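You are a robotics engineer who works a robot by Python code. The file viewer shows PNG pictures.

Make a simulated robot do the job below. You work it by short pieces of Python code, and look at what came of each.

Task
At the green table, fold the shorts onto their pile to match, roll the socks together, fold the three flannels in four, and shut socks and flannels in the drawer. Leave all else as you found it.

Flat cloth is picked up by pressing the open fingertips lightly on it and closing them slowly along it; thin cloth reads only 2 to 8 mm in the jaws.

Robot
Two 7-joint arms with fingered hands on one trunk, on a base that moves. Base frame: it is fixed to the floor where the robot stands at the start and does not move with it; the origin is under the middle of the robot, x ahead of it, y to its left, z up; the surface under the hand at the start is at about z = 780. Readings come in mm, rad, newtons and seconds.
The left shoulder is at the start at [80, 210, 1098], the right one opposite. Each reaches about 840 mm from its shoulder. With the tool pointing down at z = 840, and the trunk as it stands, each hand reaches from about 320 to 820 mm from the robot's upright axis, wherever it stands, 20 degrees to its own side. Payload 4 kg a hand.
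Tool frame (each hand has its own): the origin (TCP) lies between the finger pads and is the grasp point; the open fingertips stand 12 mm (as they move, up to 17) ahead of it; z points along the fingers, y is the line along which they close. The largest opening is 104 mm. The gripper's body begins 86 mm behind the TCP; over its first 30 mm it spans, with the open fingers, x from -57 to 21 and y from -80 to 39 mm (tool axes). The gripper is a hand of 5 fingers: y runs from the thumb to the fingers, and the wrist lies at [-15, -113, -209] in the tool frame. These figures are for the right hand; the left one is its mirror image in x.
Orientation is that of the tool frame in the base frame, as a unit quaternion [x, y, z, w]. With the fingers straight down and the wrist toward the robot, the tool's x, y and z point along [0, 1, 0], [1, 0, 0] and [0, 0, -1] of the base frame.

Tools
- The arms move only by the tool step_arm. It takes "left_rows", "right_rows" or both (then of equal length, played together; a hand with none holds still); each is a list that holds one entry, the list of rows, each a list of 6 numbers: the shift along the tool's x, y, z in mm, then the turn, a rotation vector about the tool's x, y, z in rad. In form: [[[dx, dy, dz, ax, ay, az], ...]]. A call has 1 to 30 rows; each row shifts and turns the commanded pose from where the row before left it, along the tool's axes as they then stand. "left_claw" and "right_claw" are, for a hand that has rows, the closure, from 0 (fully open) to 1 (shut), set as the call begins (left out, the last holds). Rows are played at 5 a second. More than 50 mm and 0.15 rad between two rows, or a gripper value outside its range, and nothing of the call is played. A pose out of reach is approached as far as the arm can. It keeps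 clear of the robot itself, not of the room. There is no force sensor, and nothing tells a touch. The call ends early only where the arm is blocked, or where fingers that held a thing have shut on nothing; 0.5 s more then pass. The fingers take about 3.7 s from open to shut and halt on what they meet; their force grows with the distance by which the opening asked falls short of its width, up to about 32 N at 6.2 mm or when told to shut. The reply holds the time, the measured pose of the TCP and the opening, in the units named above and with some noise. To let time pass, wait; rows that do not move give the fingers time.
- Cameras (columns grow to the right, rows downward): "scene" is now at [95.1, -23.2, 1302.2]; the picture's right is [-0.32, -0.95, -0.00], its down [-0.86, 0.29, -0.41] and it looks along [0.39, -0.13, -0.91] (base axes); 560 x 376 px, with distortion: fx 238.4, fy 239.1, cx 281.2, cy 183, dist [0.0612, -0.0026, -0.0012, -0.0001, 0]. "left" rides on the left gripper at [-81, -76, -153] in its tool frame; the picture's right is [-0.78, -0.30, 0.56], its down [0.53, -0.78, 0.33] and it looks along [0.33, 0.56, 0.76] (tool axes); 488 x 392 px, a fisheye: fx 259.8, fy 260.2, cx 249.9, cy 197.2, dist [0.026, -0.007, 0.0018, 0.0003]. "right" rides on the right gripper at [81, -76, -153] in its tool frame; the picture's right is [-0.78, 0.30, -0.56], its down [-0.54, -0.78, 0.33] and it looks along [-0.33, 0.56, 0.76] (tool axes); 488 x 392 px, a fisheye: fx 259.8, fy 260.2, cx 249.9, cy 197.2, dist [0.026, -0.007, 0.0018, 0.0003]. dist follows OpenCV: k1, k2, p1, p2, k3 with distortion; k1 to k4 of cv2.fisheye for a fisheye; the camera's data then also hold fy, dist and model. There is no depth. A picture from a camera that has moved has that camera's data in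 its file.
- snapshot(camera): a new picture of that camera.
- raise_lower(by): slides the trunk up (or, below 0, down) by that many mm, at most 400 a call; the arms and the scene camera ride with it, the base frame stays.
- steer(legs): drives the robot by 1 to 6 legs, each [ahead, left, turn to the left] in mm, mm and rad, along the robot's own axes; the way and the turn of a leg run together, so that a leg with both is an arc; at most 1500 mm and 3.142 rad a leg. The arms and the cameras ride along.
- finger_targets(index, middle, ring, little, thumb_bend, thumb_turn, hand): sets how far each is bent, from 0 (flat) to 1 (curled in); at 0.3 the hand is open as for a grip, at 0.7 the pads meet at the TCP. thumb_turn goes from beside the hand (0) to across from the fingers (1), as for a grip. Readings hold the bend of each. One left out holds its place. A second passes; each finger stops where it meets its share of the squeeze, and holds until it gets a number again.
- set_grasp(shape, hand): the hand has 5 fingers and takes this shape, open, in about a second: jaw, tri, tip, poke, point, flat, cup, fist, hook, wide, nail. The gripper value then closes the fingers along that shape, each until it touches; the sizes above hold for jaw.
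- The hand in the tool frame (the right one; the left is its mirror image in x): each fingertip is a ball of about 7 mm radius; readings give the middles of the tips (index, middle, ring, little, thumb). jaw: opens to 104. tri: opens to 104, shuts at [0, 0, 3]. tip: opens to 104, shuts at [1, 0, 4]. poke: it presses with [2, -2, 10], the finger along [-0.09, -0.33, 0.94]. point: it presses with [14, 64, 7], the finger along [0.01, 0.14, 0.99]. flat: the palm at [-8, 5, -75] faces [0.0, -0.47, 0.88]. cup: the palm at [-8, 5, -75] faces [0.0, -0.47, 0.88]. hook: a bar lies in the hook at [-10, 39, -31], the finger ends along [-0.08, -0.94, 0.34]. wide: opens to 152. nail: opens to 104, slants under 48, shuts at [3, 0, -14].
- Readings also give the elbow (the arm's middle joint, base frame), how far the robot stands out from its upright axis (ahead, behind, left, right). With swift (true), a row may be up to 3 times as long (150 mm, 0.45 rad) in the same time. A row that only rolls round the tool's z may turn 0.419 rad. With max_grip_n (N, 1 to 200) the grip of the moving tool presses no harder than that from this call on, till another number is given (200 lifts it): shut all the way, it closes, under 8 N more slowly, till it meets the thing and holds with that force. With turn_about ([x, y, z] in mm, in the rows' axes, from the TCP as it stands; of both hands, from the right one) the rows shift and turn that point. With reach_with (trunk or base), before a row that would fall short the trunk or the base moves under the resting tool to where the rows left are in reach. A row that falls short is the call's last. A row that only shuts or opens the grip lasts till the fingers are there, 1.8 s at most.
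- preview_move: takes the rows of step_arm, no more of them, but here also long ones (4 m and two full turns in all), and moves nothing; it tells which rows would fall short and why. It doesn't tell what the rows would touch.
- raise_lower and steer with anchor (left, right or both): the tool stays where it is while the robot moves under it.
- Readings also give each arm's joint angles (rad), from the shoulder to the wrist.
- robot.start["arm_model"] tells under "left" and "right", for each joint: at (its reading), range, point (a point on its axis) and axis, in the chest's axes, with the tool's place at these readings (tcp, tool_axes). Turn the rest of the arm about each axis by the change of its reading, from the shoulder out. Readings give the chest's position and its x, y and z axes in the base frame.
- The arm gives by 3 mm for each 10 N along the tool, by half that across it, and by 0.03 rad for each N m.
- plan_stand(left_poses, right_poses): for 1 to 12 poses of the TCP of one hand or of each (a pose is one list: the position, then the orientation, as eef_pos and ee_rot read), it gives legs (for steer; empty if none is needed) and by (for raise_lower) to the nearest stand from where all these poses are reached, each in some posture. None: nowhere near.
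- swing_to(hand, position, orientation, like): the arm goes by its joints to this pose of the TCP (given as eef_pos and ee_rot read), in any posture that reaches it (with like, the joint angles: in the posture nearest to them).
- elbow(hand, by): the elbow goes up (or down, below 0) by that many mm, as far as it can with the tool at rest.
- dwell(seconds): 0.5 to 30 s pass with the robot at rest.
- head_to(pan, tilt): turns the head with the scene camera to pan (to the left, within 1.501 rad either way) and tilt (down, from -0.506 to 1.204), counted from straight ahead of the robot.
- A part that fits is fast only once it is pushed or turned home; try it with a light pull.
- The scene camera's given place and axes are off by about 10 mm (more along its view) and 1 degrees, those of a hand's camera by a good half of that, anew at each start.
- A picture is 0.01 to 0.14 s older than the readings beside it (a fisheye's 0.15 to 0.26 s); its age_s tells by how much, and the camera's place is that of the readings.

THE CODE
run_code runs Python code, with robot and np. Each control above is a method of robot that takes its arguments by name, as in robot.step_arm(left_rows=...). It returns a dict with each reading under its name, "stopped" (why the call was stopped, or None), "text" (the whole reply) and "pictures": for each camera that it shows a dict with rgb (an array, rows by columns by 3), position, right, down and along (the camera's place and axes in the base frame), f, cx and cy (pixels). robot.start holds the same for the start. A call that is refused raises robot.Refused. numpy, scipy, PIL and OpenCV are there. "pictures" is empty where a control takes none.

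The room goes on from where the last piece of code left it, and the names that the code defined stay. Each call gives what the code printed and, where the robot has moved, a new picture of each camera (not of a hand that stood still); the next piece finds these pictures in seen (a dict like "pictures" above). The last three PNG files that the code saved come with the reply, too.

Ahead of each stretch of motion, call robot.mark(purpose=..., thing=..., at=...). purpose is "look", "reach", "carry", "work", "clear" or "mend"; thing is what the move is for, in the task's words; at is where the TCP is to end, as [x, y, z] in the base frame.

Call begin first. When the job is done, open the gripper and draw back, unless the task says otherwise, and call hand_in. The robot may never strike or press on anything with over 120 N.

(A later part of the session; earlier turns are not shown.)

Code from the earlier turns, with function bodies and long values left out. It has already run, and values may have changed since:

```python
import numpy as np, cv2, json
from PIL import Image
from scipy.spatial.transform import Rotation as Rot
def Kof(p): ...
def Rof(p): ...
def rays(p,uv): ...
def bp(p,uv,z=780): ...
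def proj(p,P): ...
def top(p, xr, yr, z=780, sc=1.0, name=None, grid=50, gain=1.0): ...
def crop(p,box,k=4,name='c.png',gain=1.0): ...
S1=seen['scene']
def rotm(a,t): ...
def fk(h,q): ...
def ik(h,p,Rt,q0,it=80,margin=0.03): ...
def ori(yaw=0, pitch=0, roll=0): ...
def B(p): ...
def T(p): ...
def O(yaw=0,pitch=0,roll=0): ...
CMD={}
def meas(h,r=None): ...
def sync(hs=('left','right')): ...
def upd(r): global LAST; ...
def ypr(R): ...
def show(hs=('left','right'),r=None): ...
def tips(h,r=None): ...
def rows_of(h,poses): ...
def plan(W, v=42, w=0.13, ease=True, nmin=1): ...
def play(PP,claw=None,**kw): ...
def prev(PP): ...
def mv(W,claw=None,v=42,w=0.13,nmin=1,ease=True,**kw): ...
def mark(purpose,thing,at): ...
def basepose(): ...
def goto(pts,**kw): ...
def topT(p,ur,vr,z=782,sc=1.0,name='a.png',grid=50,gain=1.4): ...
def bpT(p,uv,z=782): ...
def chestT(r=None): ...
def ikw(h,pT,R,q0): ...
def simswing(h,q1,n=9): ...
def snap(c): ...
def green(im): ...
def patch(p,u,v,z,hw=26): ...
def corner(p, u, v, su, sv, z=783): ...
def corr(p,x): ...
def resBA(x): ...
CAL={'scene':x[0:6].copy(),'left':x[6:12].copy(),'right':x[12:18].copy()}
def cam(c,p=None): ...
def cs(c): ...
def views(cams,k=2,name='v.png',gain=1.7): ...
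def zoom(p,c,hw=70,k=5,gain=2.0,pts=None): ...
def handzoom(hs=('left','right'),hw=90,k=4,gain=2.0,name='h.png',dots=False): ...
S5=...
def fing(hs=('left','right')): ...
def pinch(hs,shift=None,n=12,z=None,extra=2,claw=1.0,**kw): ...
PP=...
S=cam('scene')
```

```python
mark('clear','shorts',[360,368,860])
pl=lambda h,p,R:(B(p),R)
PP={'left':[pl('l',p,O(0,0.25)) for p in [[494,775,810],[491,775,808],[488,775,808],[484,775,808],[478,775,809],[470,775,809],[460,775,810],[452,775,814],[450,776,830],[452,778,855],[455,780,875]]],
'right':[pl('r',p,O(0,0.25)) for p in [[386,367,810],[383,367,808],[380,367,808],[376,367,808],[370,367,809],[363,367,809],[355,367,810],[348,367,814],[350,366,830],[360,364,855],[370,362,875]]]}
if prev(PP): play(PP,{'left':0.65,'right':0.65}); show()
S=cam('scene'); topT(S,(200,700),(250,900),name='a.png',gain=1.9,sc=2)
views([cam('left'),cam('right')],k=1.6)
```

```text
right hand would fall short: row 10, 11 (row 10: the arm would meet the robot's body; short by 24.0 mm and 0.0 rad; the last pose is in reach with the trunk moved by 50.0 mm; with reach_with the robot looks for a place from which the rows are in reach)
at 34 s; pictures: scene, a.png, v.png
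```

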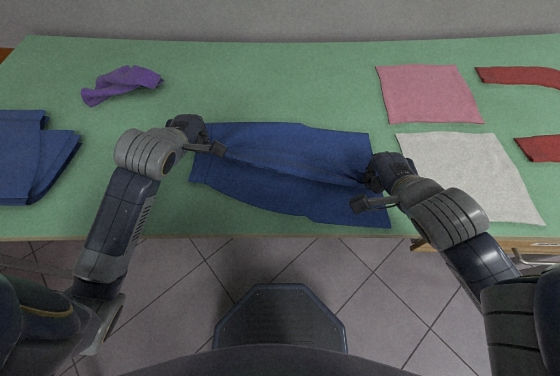

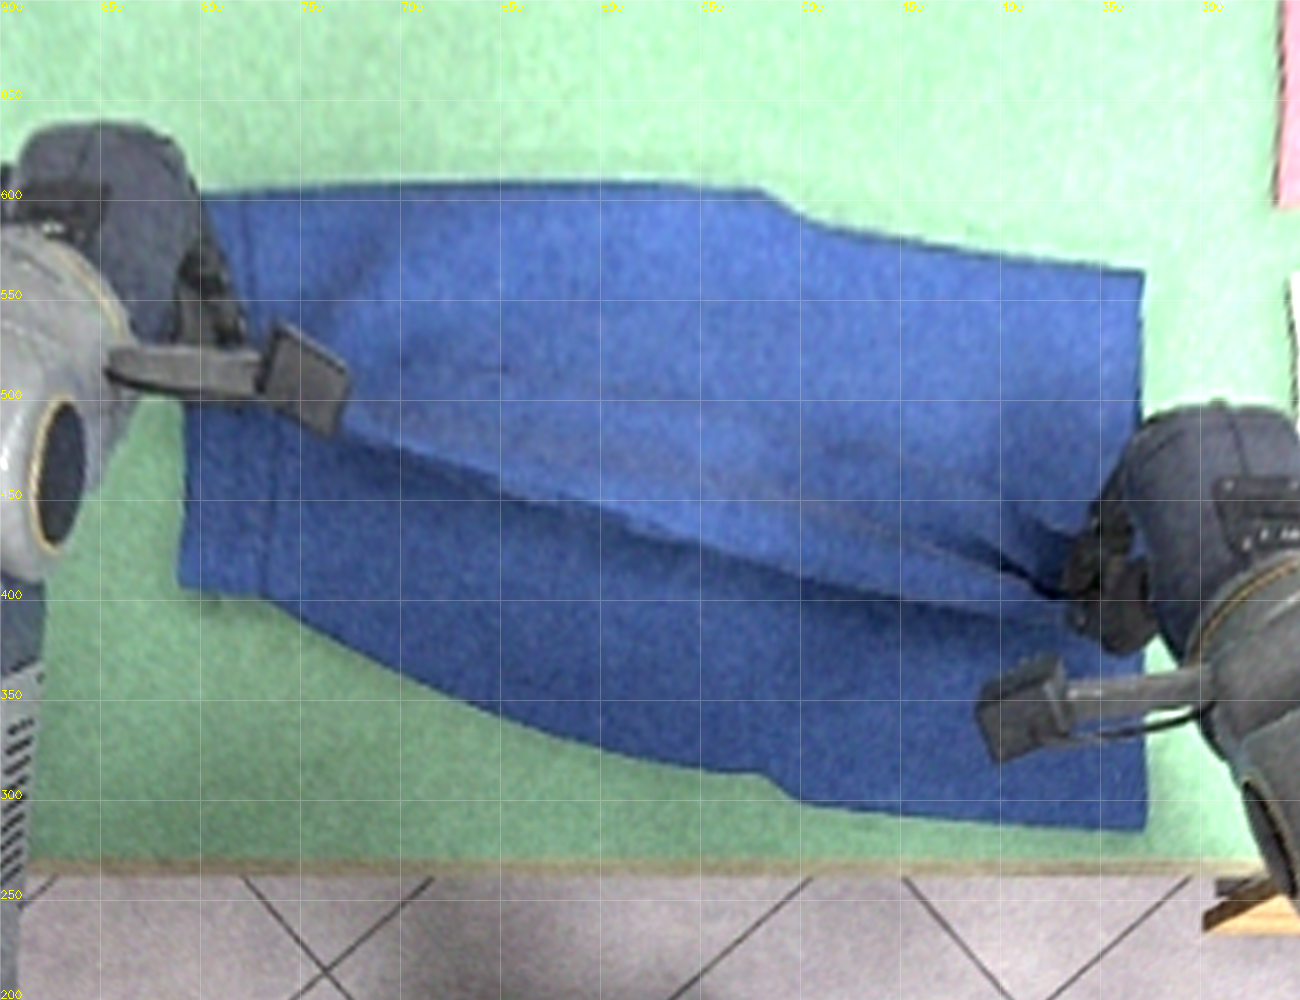

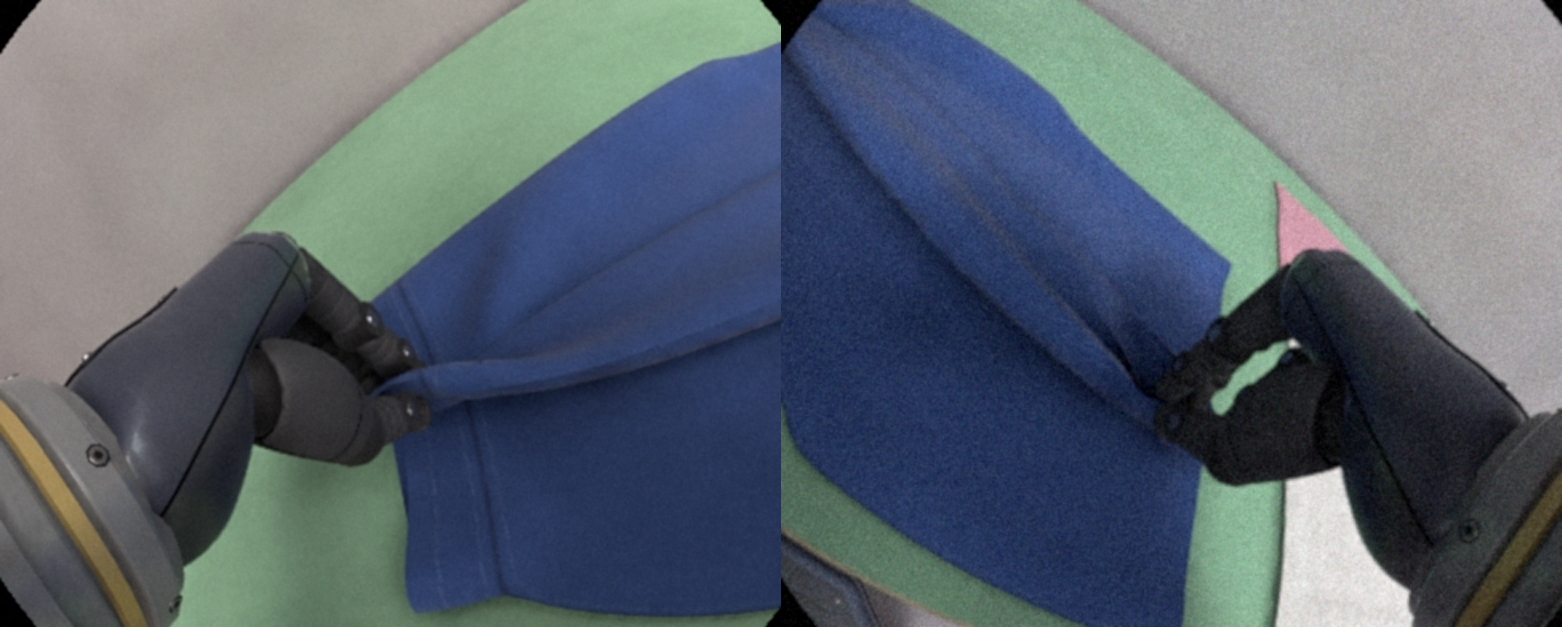

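```python
mark('clear','shorts',[330,368,860])
du=[-2,-6,-11,-17,-24,-34,-46,-58,-70,-78,-76,-66]; zz=[812,809,808,808,808,809,810,810,811,818,838,860]; pt=[0.2,0.12,0.04,-0.04,-0.12,-0.2,-0.27,-0.33,-0.36,-0.38,-0.38,-0.36]
PP={'left':[(B([496+d,775,z]),O(0,p)) for d,z,p in zip(du,zz,pt)],'right':[(B([388+d,367,z]),O(0,p)) for d,z,p in zip(du,zz,pt)]}
if prev(PP):
    play(PP,{'left':0.65,'right':0.65}); show()
    S=cam('scene'); topT(S,(200,700),(250,900),name='a.png',gain=1.9,sc=2)
    views([cam('left'),cam('right')],k=1.6)
```

```text
every row is in reach
left tcp [429.  775.8 859.7] ypr [ 0.002 -0.358 -0.   ] d_cmd [-1.   0.8 -0.3] w 36.4 elbow [235. 977. 922.] q [ 0.79  0.98 -1.07  1.89  0.84 -1.94  0.69]
right tcp [321.5 366.4 860.1] ypr [-0.002 -0.36  -0.003] d_cmd [-0.5 -0.6  0.1] w 36.4 elbow [157. 125. 948.] q [ 1.17  1.06 -1.32  2.28  1.05 -1.9   0.88]
t 37.3 chest [  -2.5  582.1 1098.1] hd -0.003 out [500.0, 270.0, 470.0, 530.0]
at 37 s; pictures: scene, right, left, a.png, v.png
```

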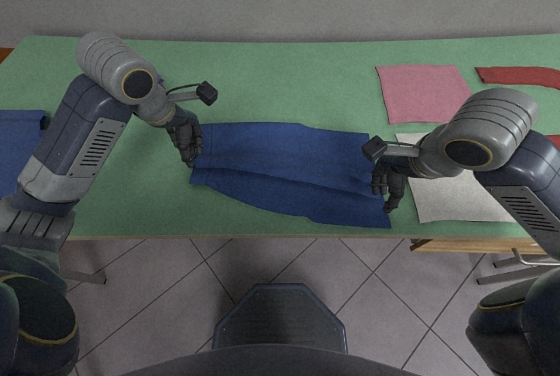

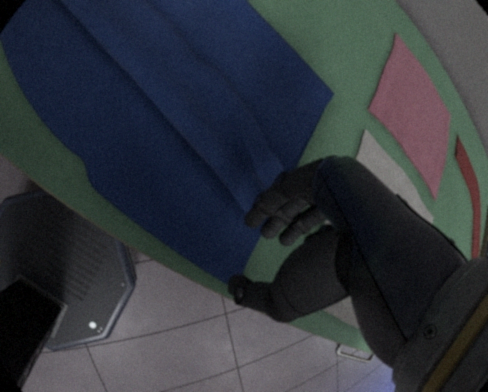

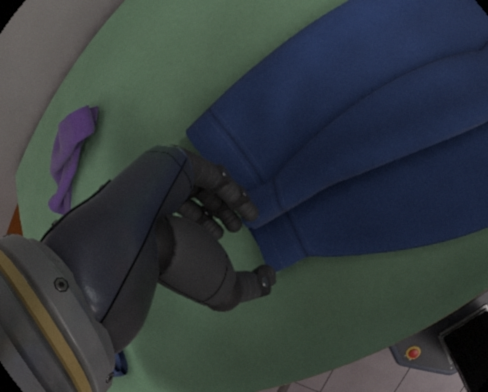

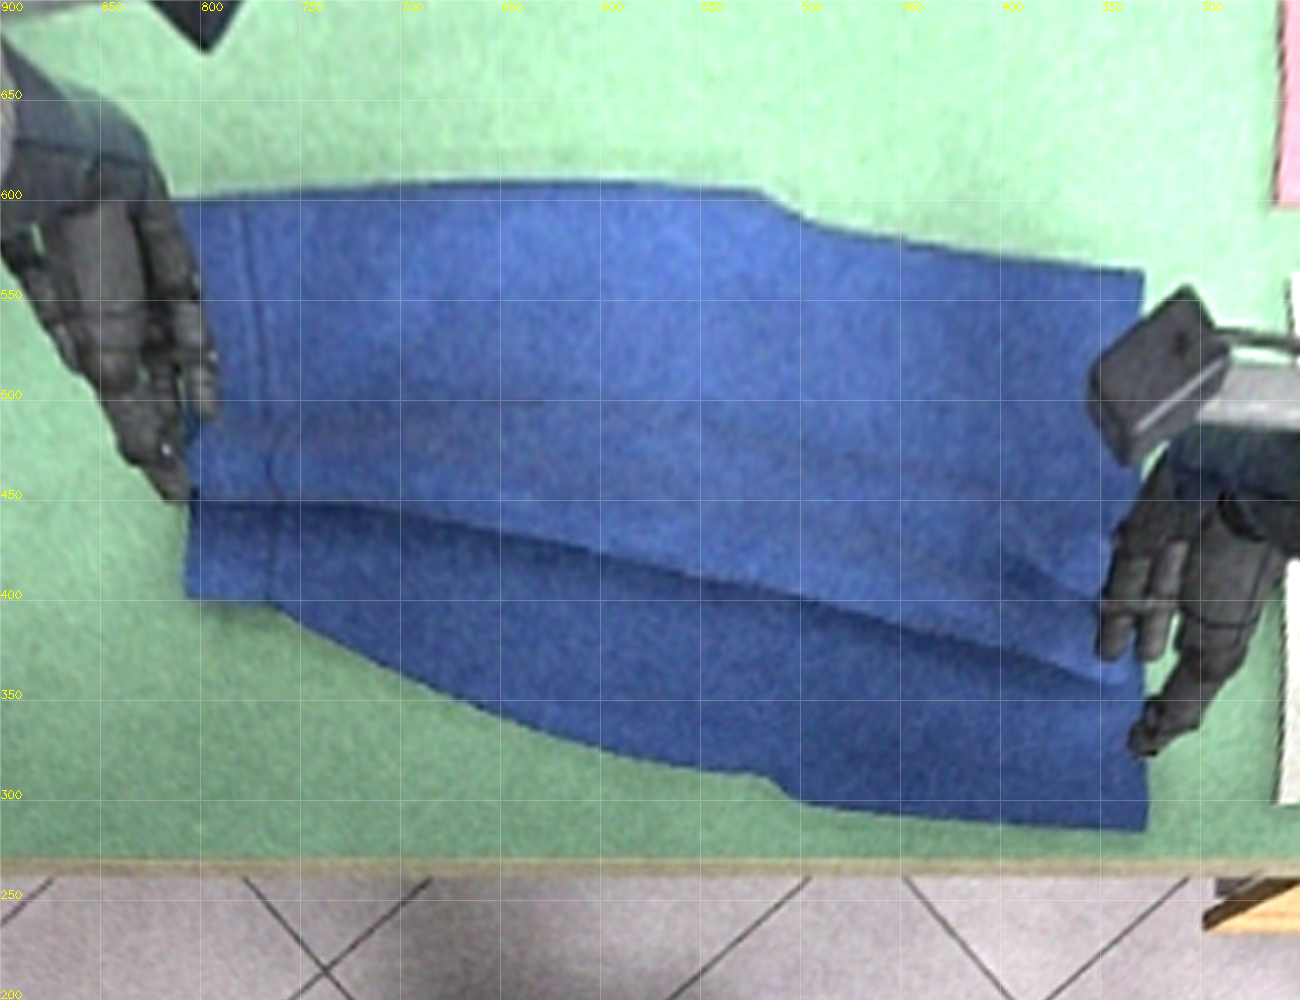

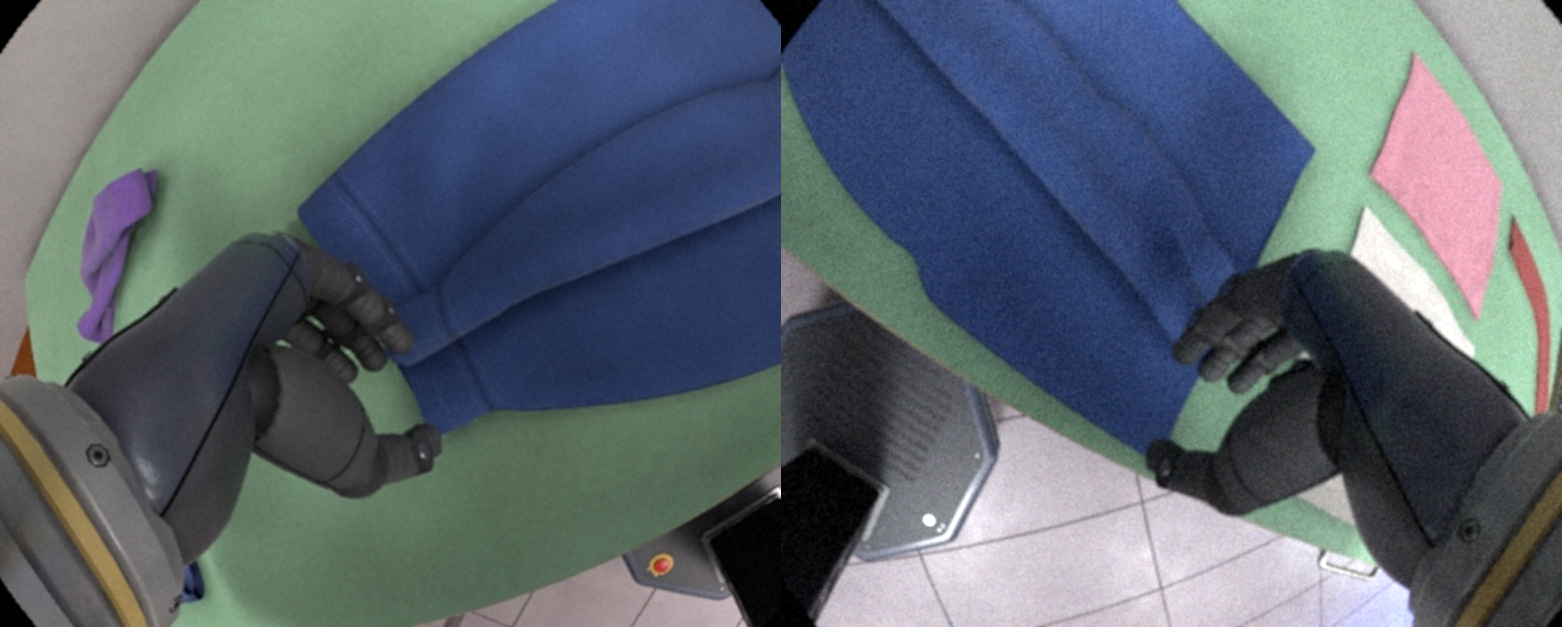

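```python
def enh(im,lo=1,hi=99.5):
    g=im[...,2].astype(np.float32); g=cv2.GaussianBlur(g,(0,0),1.2); m=cv2.GaussianBlur(g,(0,0),18)
    return np.clip(128+(g-m)*9,0,255).astype(np.uint8)
def avgcam(c,n=4):
    ps=[cam(c) for i in range(n)]; p=ps[-1]; p['rgb']=np.mean([q['rgb'] for q in ps],0).round().astype(np.uint8); return p
def topE(p,ur,vr,z,sc=1.5):
    a=topT(p,ur,vr,z,sc,None,0,1.0); e=np.repeat(enh(a)[...,None],3,2)
    for u in range(int(np.ceil(ur[0]/50))*50,ur[1],50):
        y=int((ur[1]-u)*sc); cv2.line(e,(0,y),(12,y),(255,255,0),1); cv2.putText(e,str(u),(14,y+4),0,0.38,(255,255,0),1)
        for v in range(int(np.ceil(vr[0]/50))*50,vr[1],50): cv2.circle(e,(int((vr[1]-v)*sc),y),1,(255,255,0),-1)
    for v in range(int(np.ceil(vr[0]/50))*50,vr[1],50): cv2.putText(e,str(v),(int((vr[1]-v)*sc)-10,12),0,0.38,(255,255,0),1)
    return e
Ls,Rs_,Ss=avgcam('left'),avgcam('right'),avgcam('scene')
Image.fromarray(np.vstack([topE(p,(270,630),(300,850),794,1.3) for p in (Ls,Rs_,Ss)])).save('a.png')
def pose7(p,R): return [float(x) for x in np.r_[B(p),Rot.from_matrix(R).as_quat()]]
print(robot.plan_stand(left_poses=[pose7([470,690,810],O(0,-.35)),pose7([325,690,810],O(0,-.35))],right_poses=[pose7([450,460,810],O(0,-.35)),pose7([265,460,810],O(0,-.35))])['text'])
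```

```text
legs: []
by: 100.0
at 37 s; pictures: scene, a.png
```

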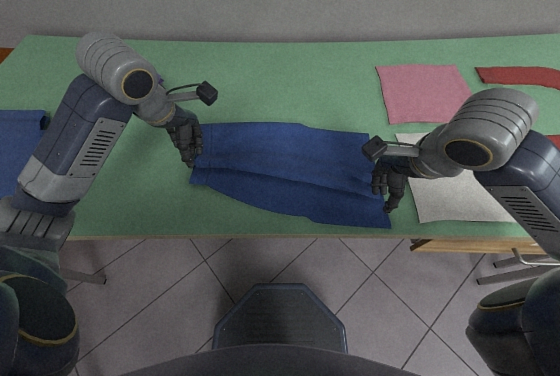

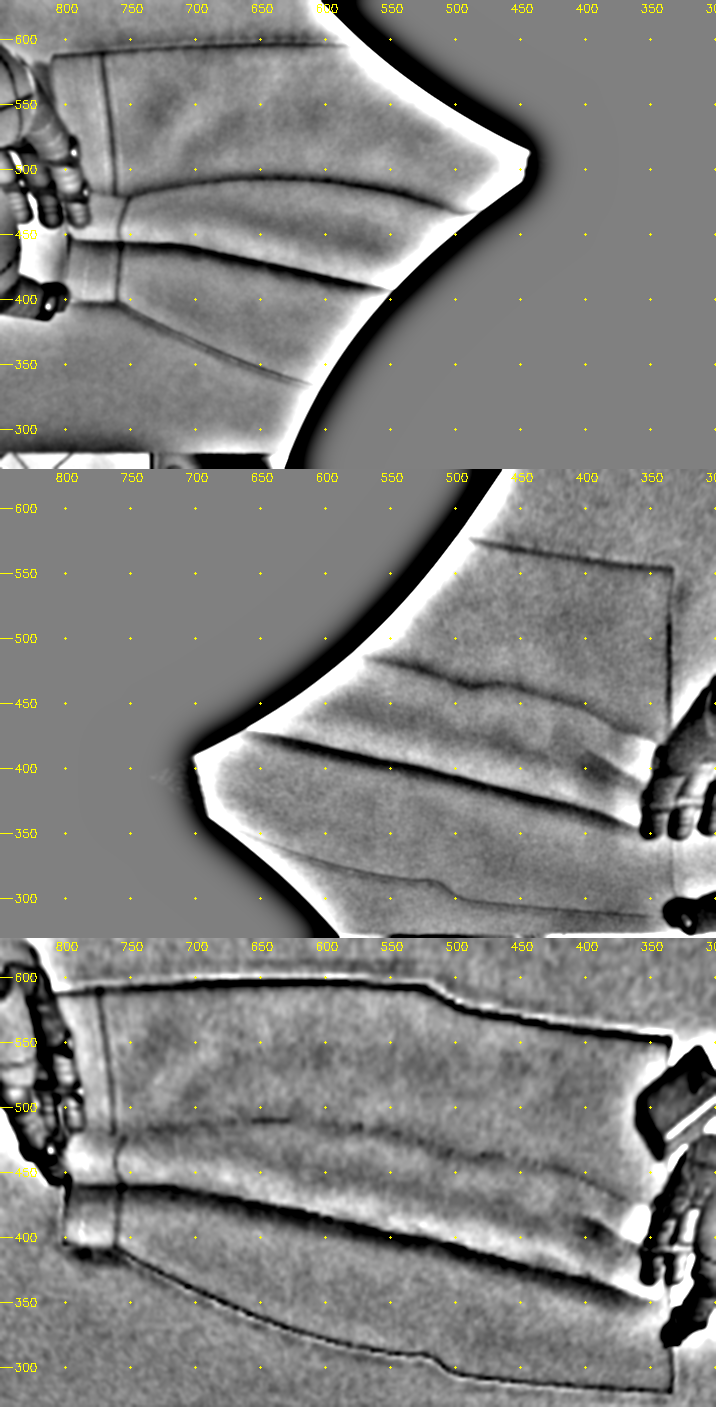

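```python
mark('mend','shorts',[426,432,812])
r=upd(robot.raise_lower(by=90)); sync()
Rb=O(0,-0.35)
PP=plan({'left':[([458,705,850],Rb),([461,698,811],Rb)],'right':[([420,428,850],Rb),([426,432,811],Rb)]})
if prev(PP):
    play(PP); show(); fing(); print(np.round(tips('left')),np.round(tips('right'))); handzoom(gain=2.4)
```

```text
every row is in reach
left tcp [460.9 697.3 812.8] ypr [ 0.001 -0.348  0.001] d_cmd [-0.1 -0.7  1.8] w 36.4 elbow [241. 942. 985.] q [ 0.65  0.84 -1.39  1.63  0.62 -1.54  0.83]
right tcp [425.6 432.8 811.7] ypr [ 0.004 -0.346  0.002] d_cmd [-0.4  0.8  0.7] w 36.4 elbow [ 220.  169. 1019.] q [ 0.87  0.97 -1.65  1.78  0.73 -1.44  0.93]
t 41.4 chest [  -1.8  582.  1187. ] hd -0.003 out [540.0, 270.0, 440.0, 490.0]
left bend [0.56, 0.56, 0.56, 0.56, 0.55, 1.0] tips(tool) [[-5.6, 25.3, 4.1], [12.3, 24.9, 3.7], [0.4, -25.9, 3.1]] tipz [800.3 800.8 802.9 818.7]
right bend [0.56, 0.56, 0.56, 0.56, 0.57, 1.0] tips(tool) [[6.4, 26.0, 4.6], [-10.7, 24.7, 3.2], [0.0, -26.2, 3.1]] tipz [798.6 800.3 802.9 817.7]
[[483. 692. 800.]
 [483. 710. 801.]
 [485. 726. 803.]
 [491. 740. 814.]
 [436. 698. 819.]] [[448. 439. 799.]
 [448. 422. 800.]
 [450. 405. 803.]
 [456. 390. 813.]
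 [400. 433. 818.]]
at 41 s; pictures: scene, right, left, h.png
```

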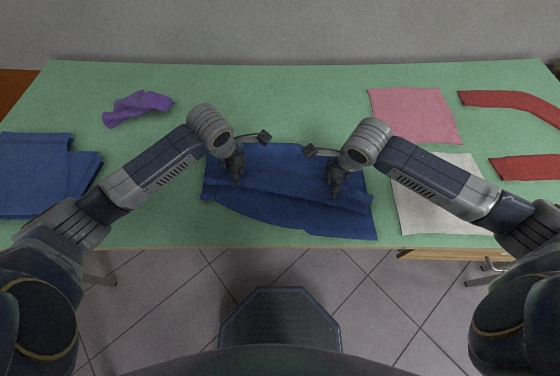

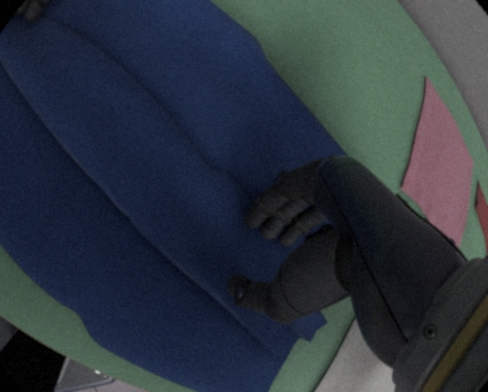

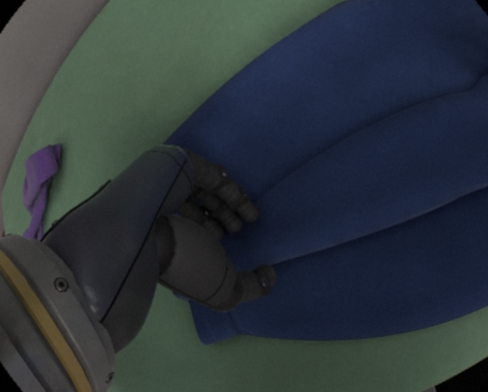

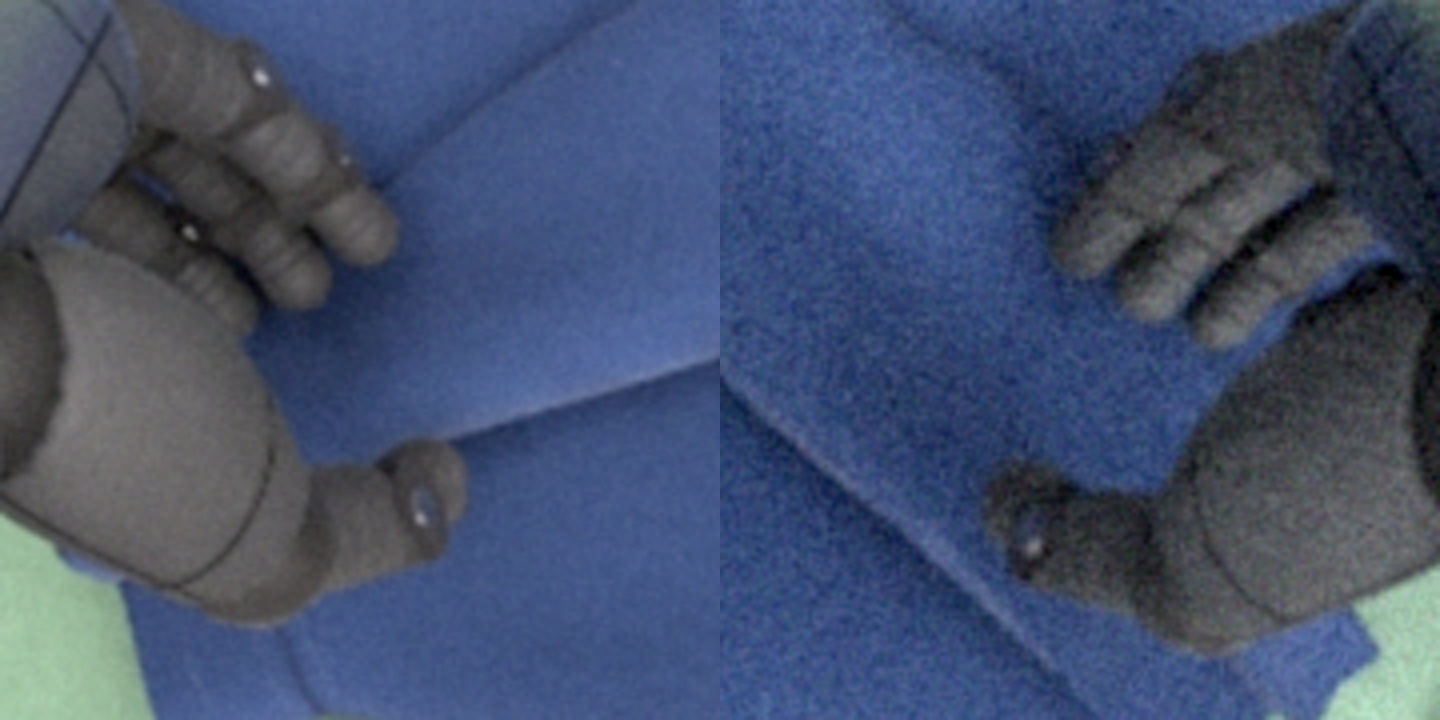

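```python
mark('mend','shorts',[391,432,809])
PP={'left':[(B([461-d,698,808.5]),Rb) for d in (0,4,12,21,29,35)],'right':[(B([426-d,432,809]),Rb) for d in (0,4,12,21,29,35)]}
play(PP); show(); fing()
def tri3(ur,vr,z,sc=1.3,cams=('left','right','scene'),name='a.png'):
    Image.fromarray(np.vstack([topE(avgcam(c,3),ur,vr,z,sc) for c in cams])).save(name)
tri3((270,630),(300,850),794)
```

```text
left tcp [426.1 697.3 809.9] ypr [ 0.001 -0.348  0.001] d_cmd [ 0.1 -0.7  1.4] w 36.4 elbow [216. 947. 971.] q [ 0.74  0.77 -1.46  1.76  0.56 -1.59  0.86]
right tcp [391.3 432.1 809.6] ypr [ 0.004 -0.346  0.002] d_cmd [0.3 0.1 0.6] w 36.4 elbow [ 197.  162. 1011.] q [ 0.96  0.93 -1.73  1.9   0.67 -1.47  0.97]
t 43.6 chest [  -2.1  582.1 1187.1] hd -0.003 out [500.0, 270.0, 440.0, 490.0]
left bend [0.56, 0.56, 0.56, 0.56, 0.55, 1.0] tips(tool) [[-5.6, 25.3, 4.1], [12.3, 24.9, 3.7], [0.4, -25.9, 3.1]] tipz [797.4 797.9 800.  815.8]
right bend [0.56, 0.56, 0.56, 0.56, 0.57, 1.0] tips(tool) [[6.4, 26.0, 4.6], [-10.7, 24.7, 3.2], [0.0, -26.2, 3.1]] tipz [796.5 798.2 800.8 815.6]
at 44 s; pictures: scene, right, left, a.png
```

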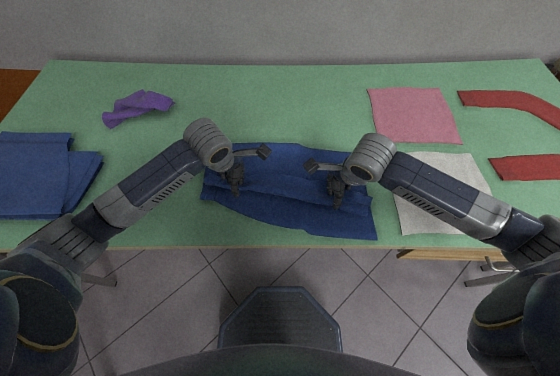

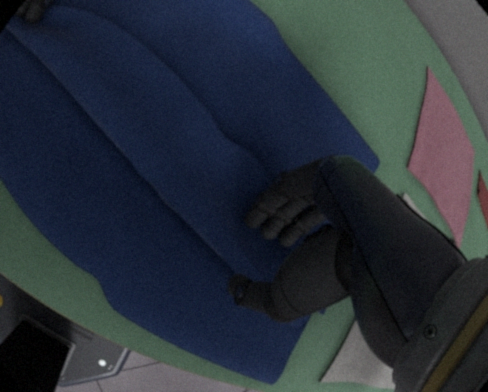

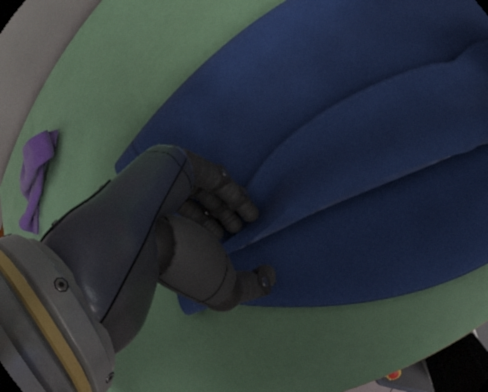

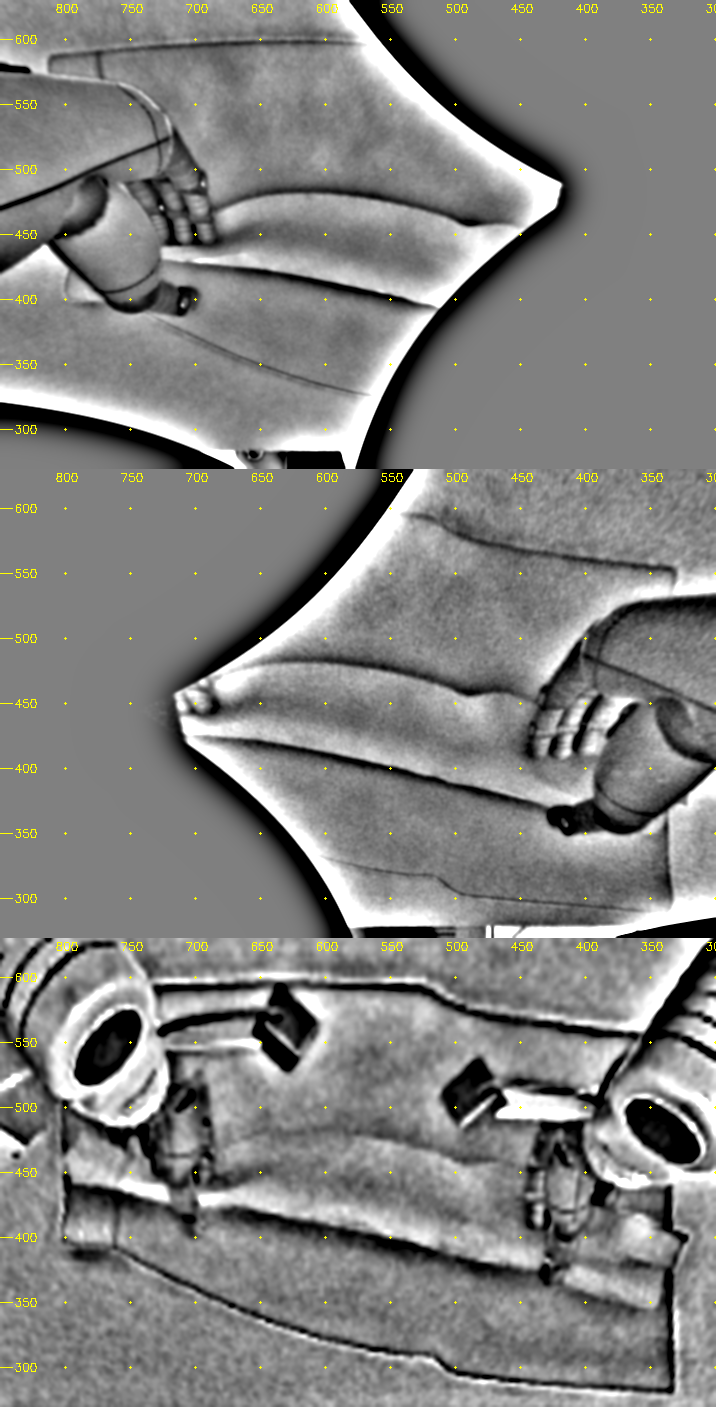

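```python
mark('mend','shorts',[345,470,807])
mv({'right':[([410,448,824],Rb),([430,468,822],Rb),([433,472,807],Rb)]},v=20); show(['right'])
PP=plan({'left':[([385,698,808],Rb)],'right':[([365,472,806.5],Rb)]},v=11)
play(PP); show(); fing()
tri3((270,630),(300,850),794)
```

```text
right tcp [432.8 472.4 808.1] ypr [ 0.004 -0.35   0.   ] d_cmd [-0.2  0.4  1.1] w 36.4 elbow [ 247.  198. 1014.] q [ 0.7   0.95 -1.6   1.72  0.7  -1.47  1.  ]
t 45.3 chest [  -2.   582.1 1187.9] hd -0.003 out [510.0, 270.0, 440.0, 460.0]
left tcp [384.5 697.7 809.4] ypr [ 0.001 -0.348  0.001] d_cmd [-0.5 -0.3  1.4] w 36.4 elbow [189. 953. 960.] q [ 0.86  0.71 -1.58  1.9   0.49 -1.63  0.91]
right tcp [365.3 472.3 807.2] ypr [ 0.002 -0.347  0.   ] d_cmd [0.3 0.3 0.7] w 36.9 elbow [ 213.  182. 1001.] q [ 0.85  0.89 -1.76  1.95  0.6  -1.54  1.12]
t 47.3 chest [  -2.2  582.3 1187.7] hd -0.003 out [460.0, 270.0, 450.0, 470.0]
left bend [0.56, 0.56, 0.56, 0.56, 0.55, 1.0] tips(tool) [[-5.6, 25.3, 4.1], [12.3, 24.9, 3.7], [0.4, -25.9, 3.1]] tipz [796.9 797.4 799.5 815.3]
right bend [0.56, 0.56, 0.56, 0.56, 0.56, 1.0] tips(tool) [[5.7, 26.4, 3.9], [-10.7, 24.7, 3.2], [0.7, -26.9, 2.9]] tipz [794.5 795.8 798.4 813.6]
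at 48 s; pictures: scene, right, left, a.png
```

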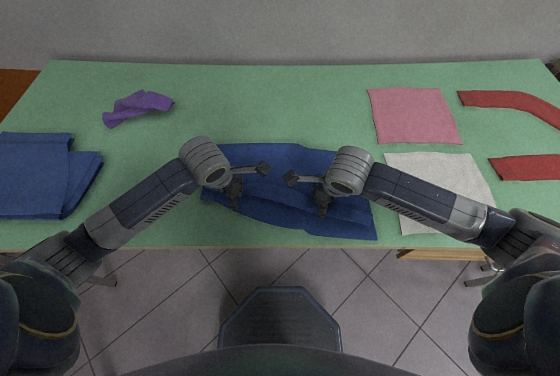

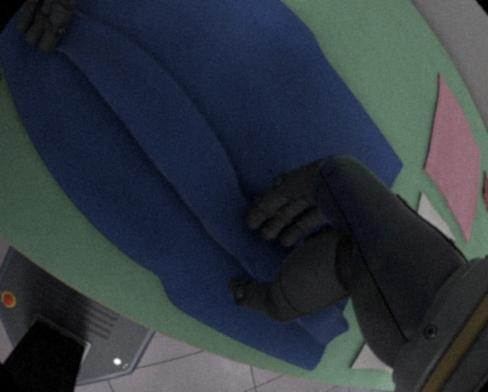

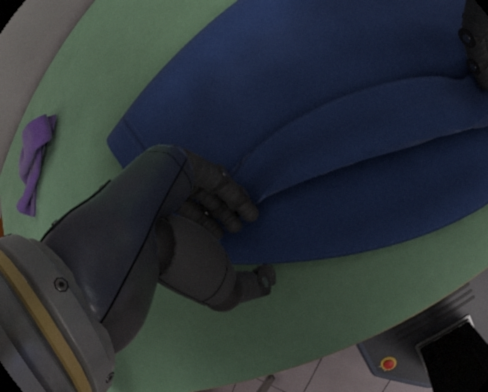

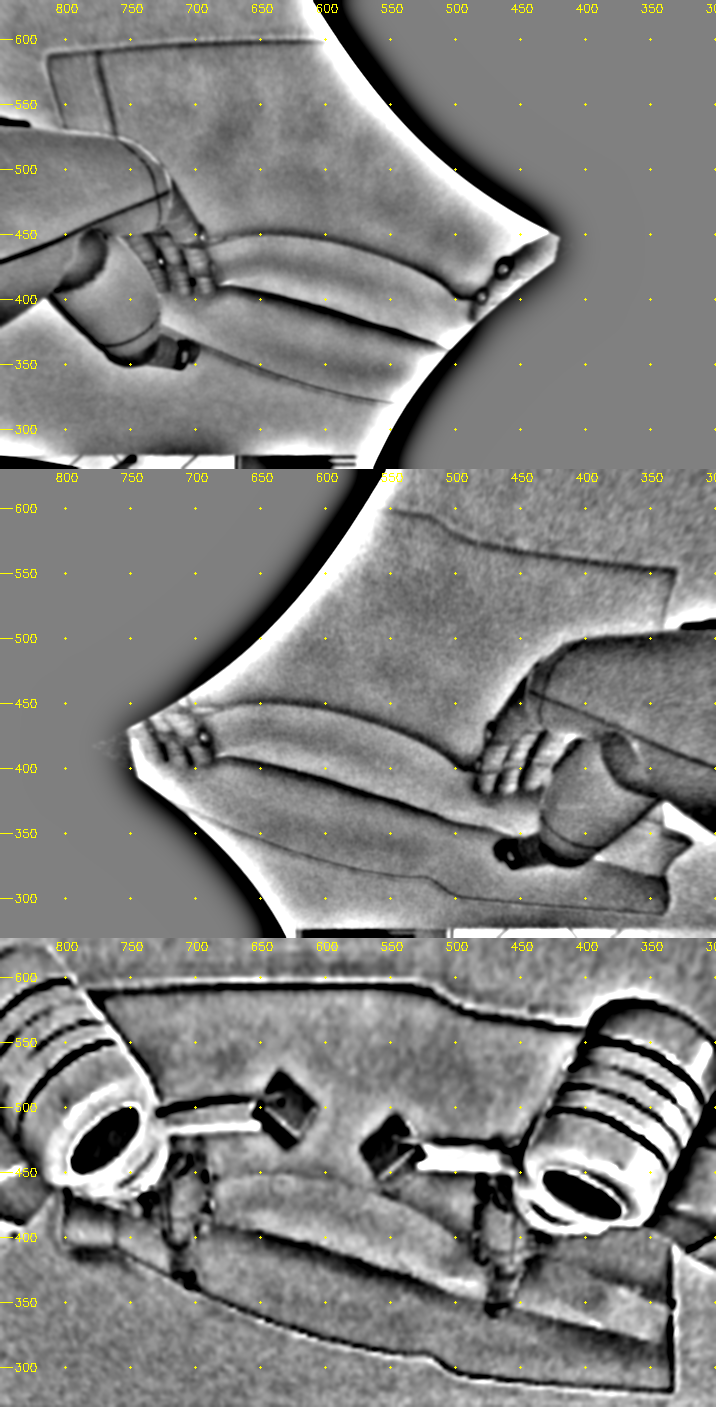

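```python
mark('mend','shorts',[275,472,805])
mv({'left':[([395,696,824],Rb),([418,690,823],Rb),([421,688,806],Rb)]},v=20); show(['left'])
PP=plan({'left':[([370,688,805.5],Rb),([322,688,804],Rb)],'right':[([315,472,806],Rb),([268,472,804],Rb)]},v=11)
if prev(PP):
    play(PP); show(); fing()
    tri3((250,630),(300,850),792)
```

```text
left tcp [420.8 687.6 807.6] ypr [ 0.001 -0.348  0.001] d_cmd [-0.2 -0.4  1.6] w 36.4 elbow [217. 940. 967.] q [ 0.72  0.75 -1.46  1.76  0.53 -1.6   0.88]
t 49.7 chest [  -2.2  582.2 1187.7] hd -0.003 out [500.0, 270.0, 430.0, 470.0]
every row is in reach
left tcp [321.7 687.5 805.5] ypr [ 0.001 -0.348  0.001] d_cmd [-0.3 -0.5  1.5] w 37.2 elbow [153. 955. 947.] q [ 1.02  0.63 -1.83  2.08  0.37 -1.68  1.  ]
right tcp [267.5 471.6 804.6] ypr [ 0.001 -0.347  0.003] d_cmd [-0.5 -0.4  0.6] w 37.2 elbow [175. 164. 994.] q [ 1.04  0.84 -2.11  2.22  0.41 -1.6   1.32]
t 52.4 chest [  -2.8  582.1 1187.1] hd -0.003 out [400.0, 270.0, 450.0, 490.0]
left bend [0.57, 0.56, 0.56, 0.56, 0.55, 1.0] tips(tool) [[-5.6, 25.3, 4.1], [11.4, 26.2, 4.8], [0.4, -25.9, 3.1]] tipz [793.  792.1 795.6 811.4]
right bend [0.57, 0.56, 0.56, 0.56, 0.56, 1.0] tips(tool) [[5.7, 26.4, 3.9], [-10.7, 24.7, 3.2], [0.7, -26.9, 2.9]] tipz [792.  793.2 795.7 811. ]
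at 52 s; pictures: scene, right, left, a.png
```

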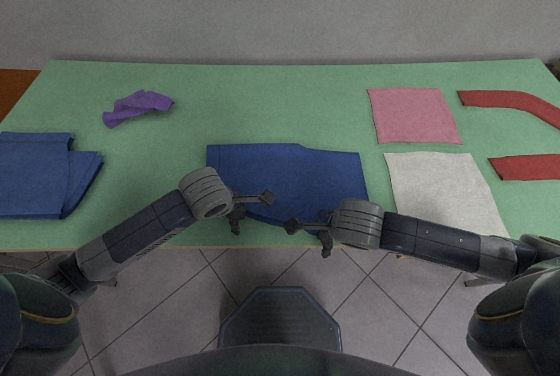

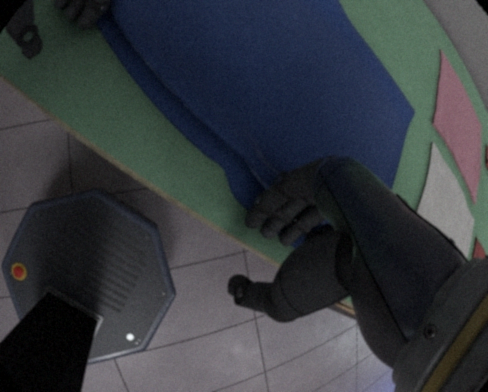

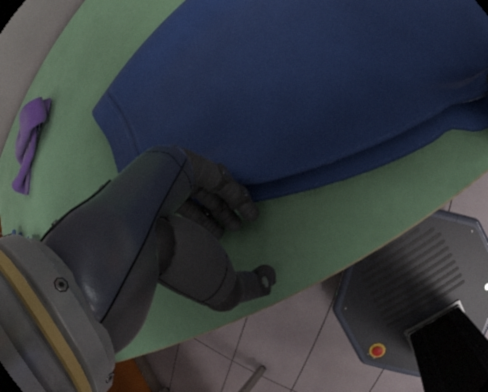

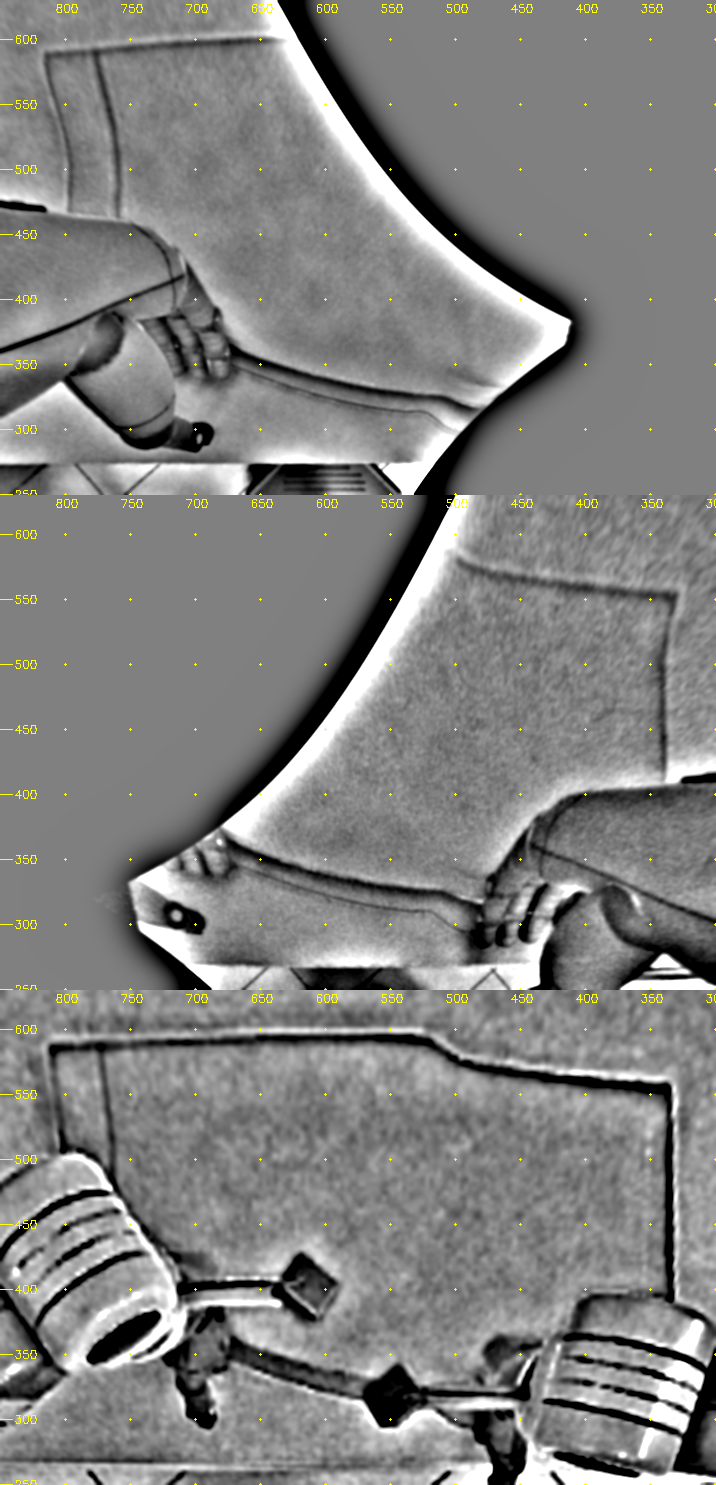

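```python
S6=avgcam('scene',6); S1c=corr(S1,CAL['scene'])
ims=[topT(p,(300,720),(1080,1520),z=805,sc=1.1,name=None,gain=1.9) for p in (S1c,S5,S6)]
ims2=[topE(p,(300,720),(1080,1520),805,1.1) for p in (S1c,S5,S6)]
Image.fromarray(np.vstack([np.hstack(ims),np.hstack(ims2)])).save('a.png')
crop(S6,(0,110,130,240),8,'c.png',2.2)
for p in (S1c,S5,S6): print(np.round(T(p['position'])))
```

```text
[ 103.   44. 1314.]
[ 213.  632. 1313.]
[ 102.  575. 1395.]
at 52 s; pictures: a.png, c.png
```

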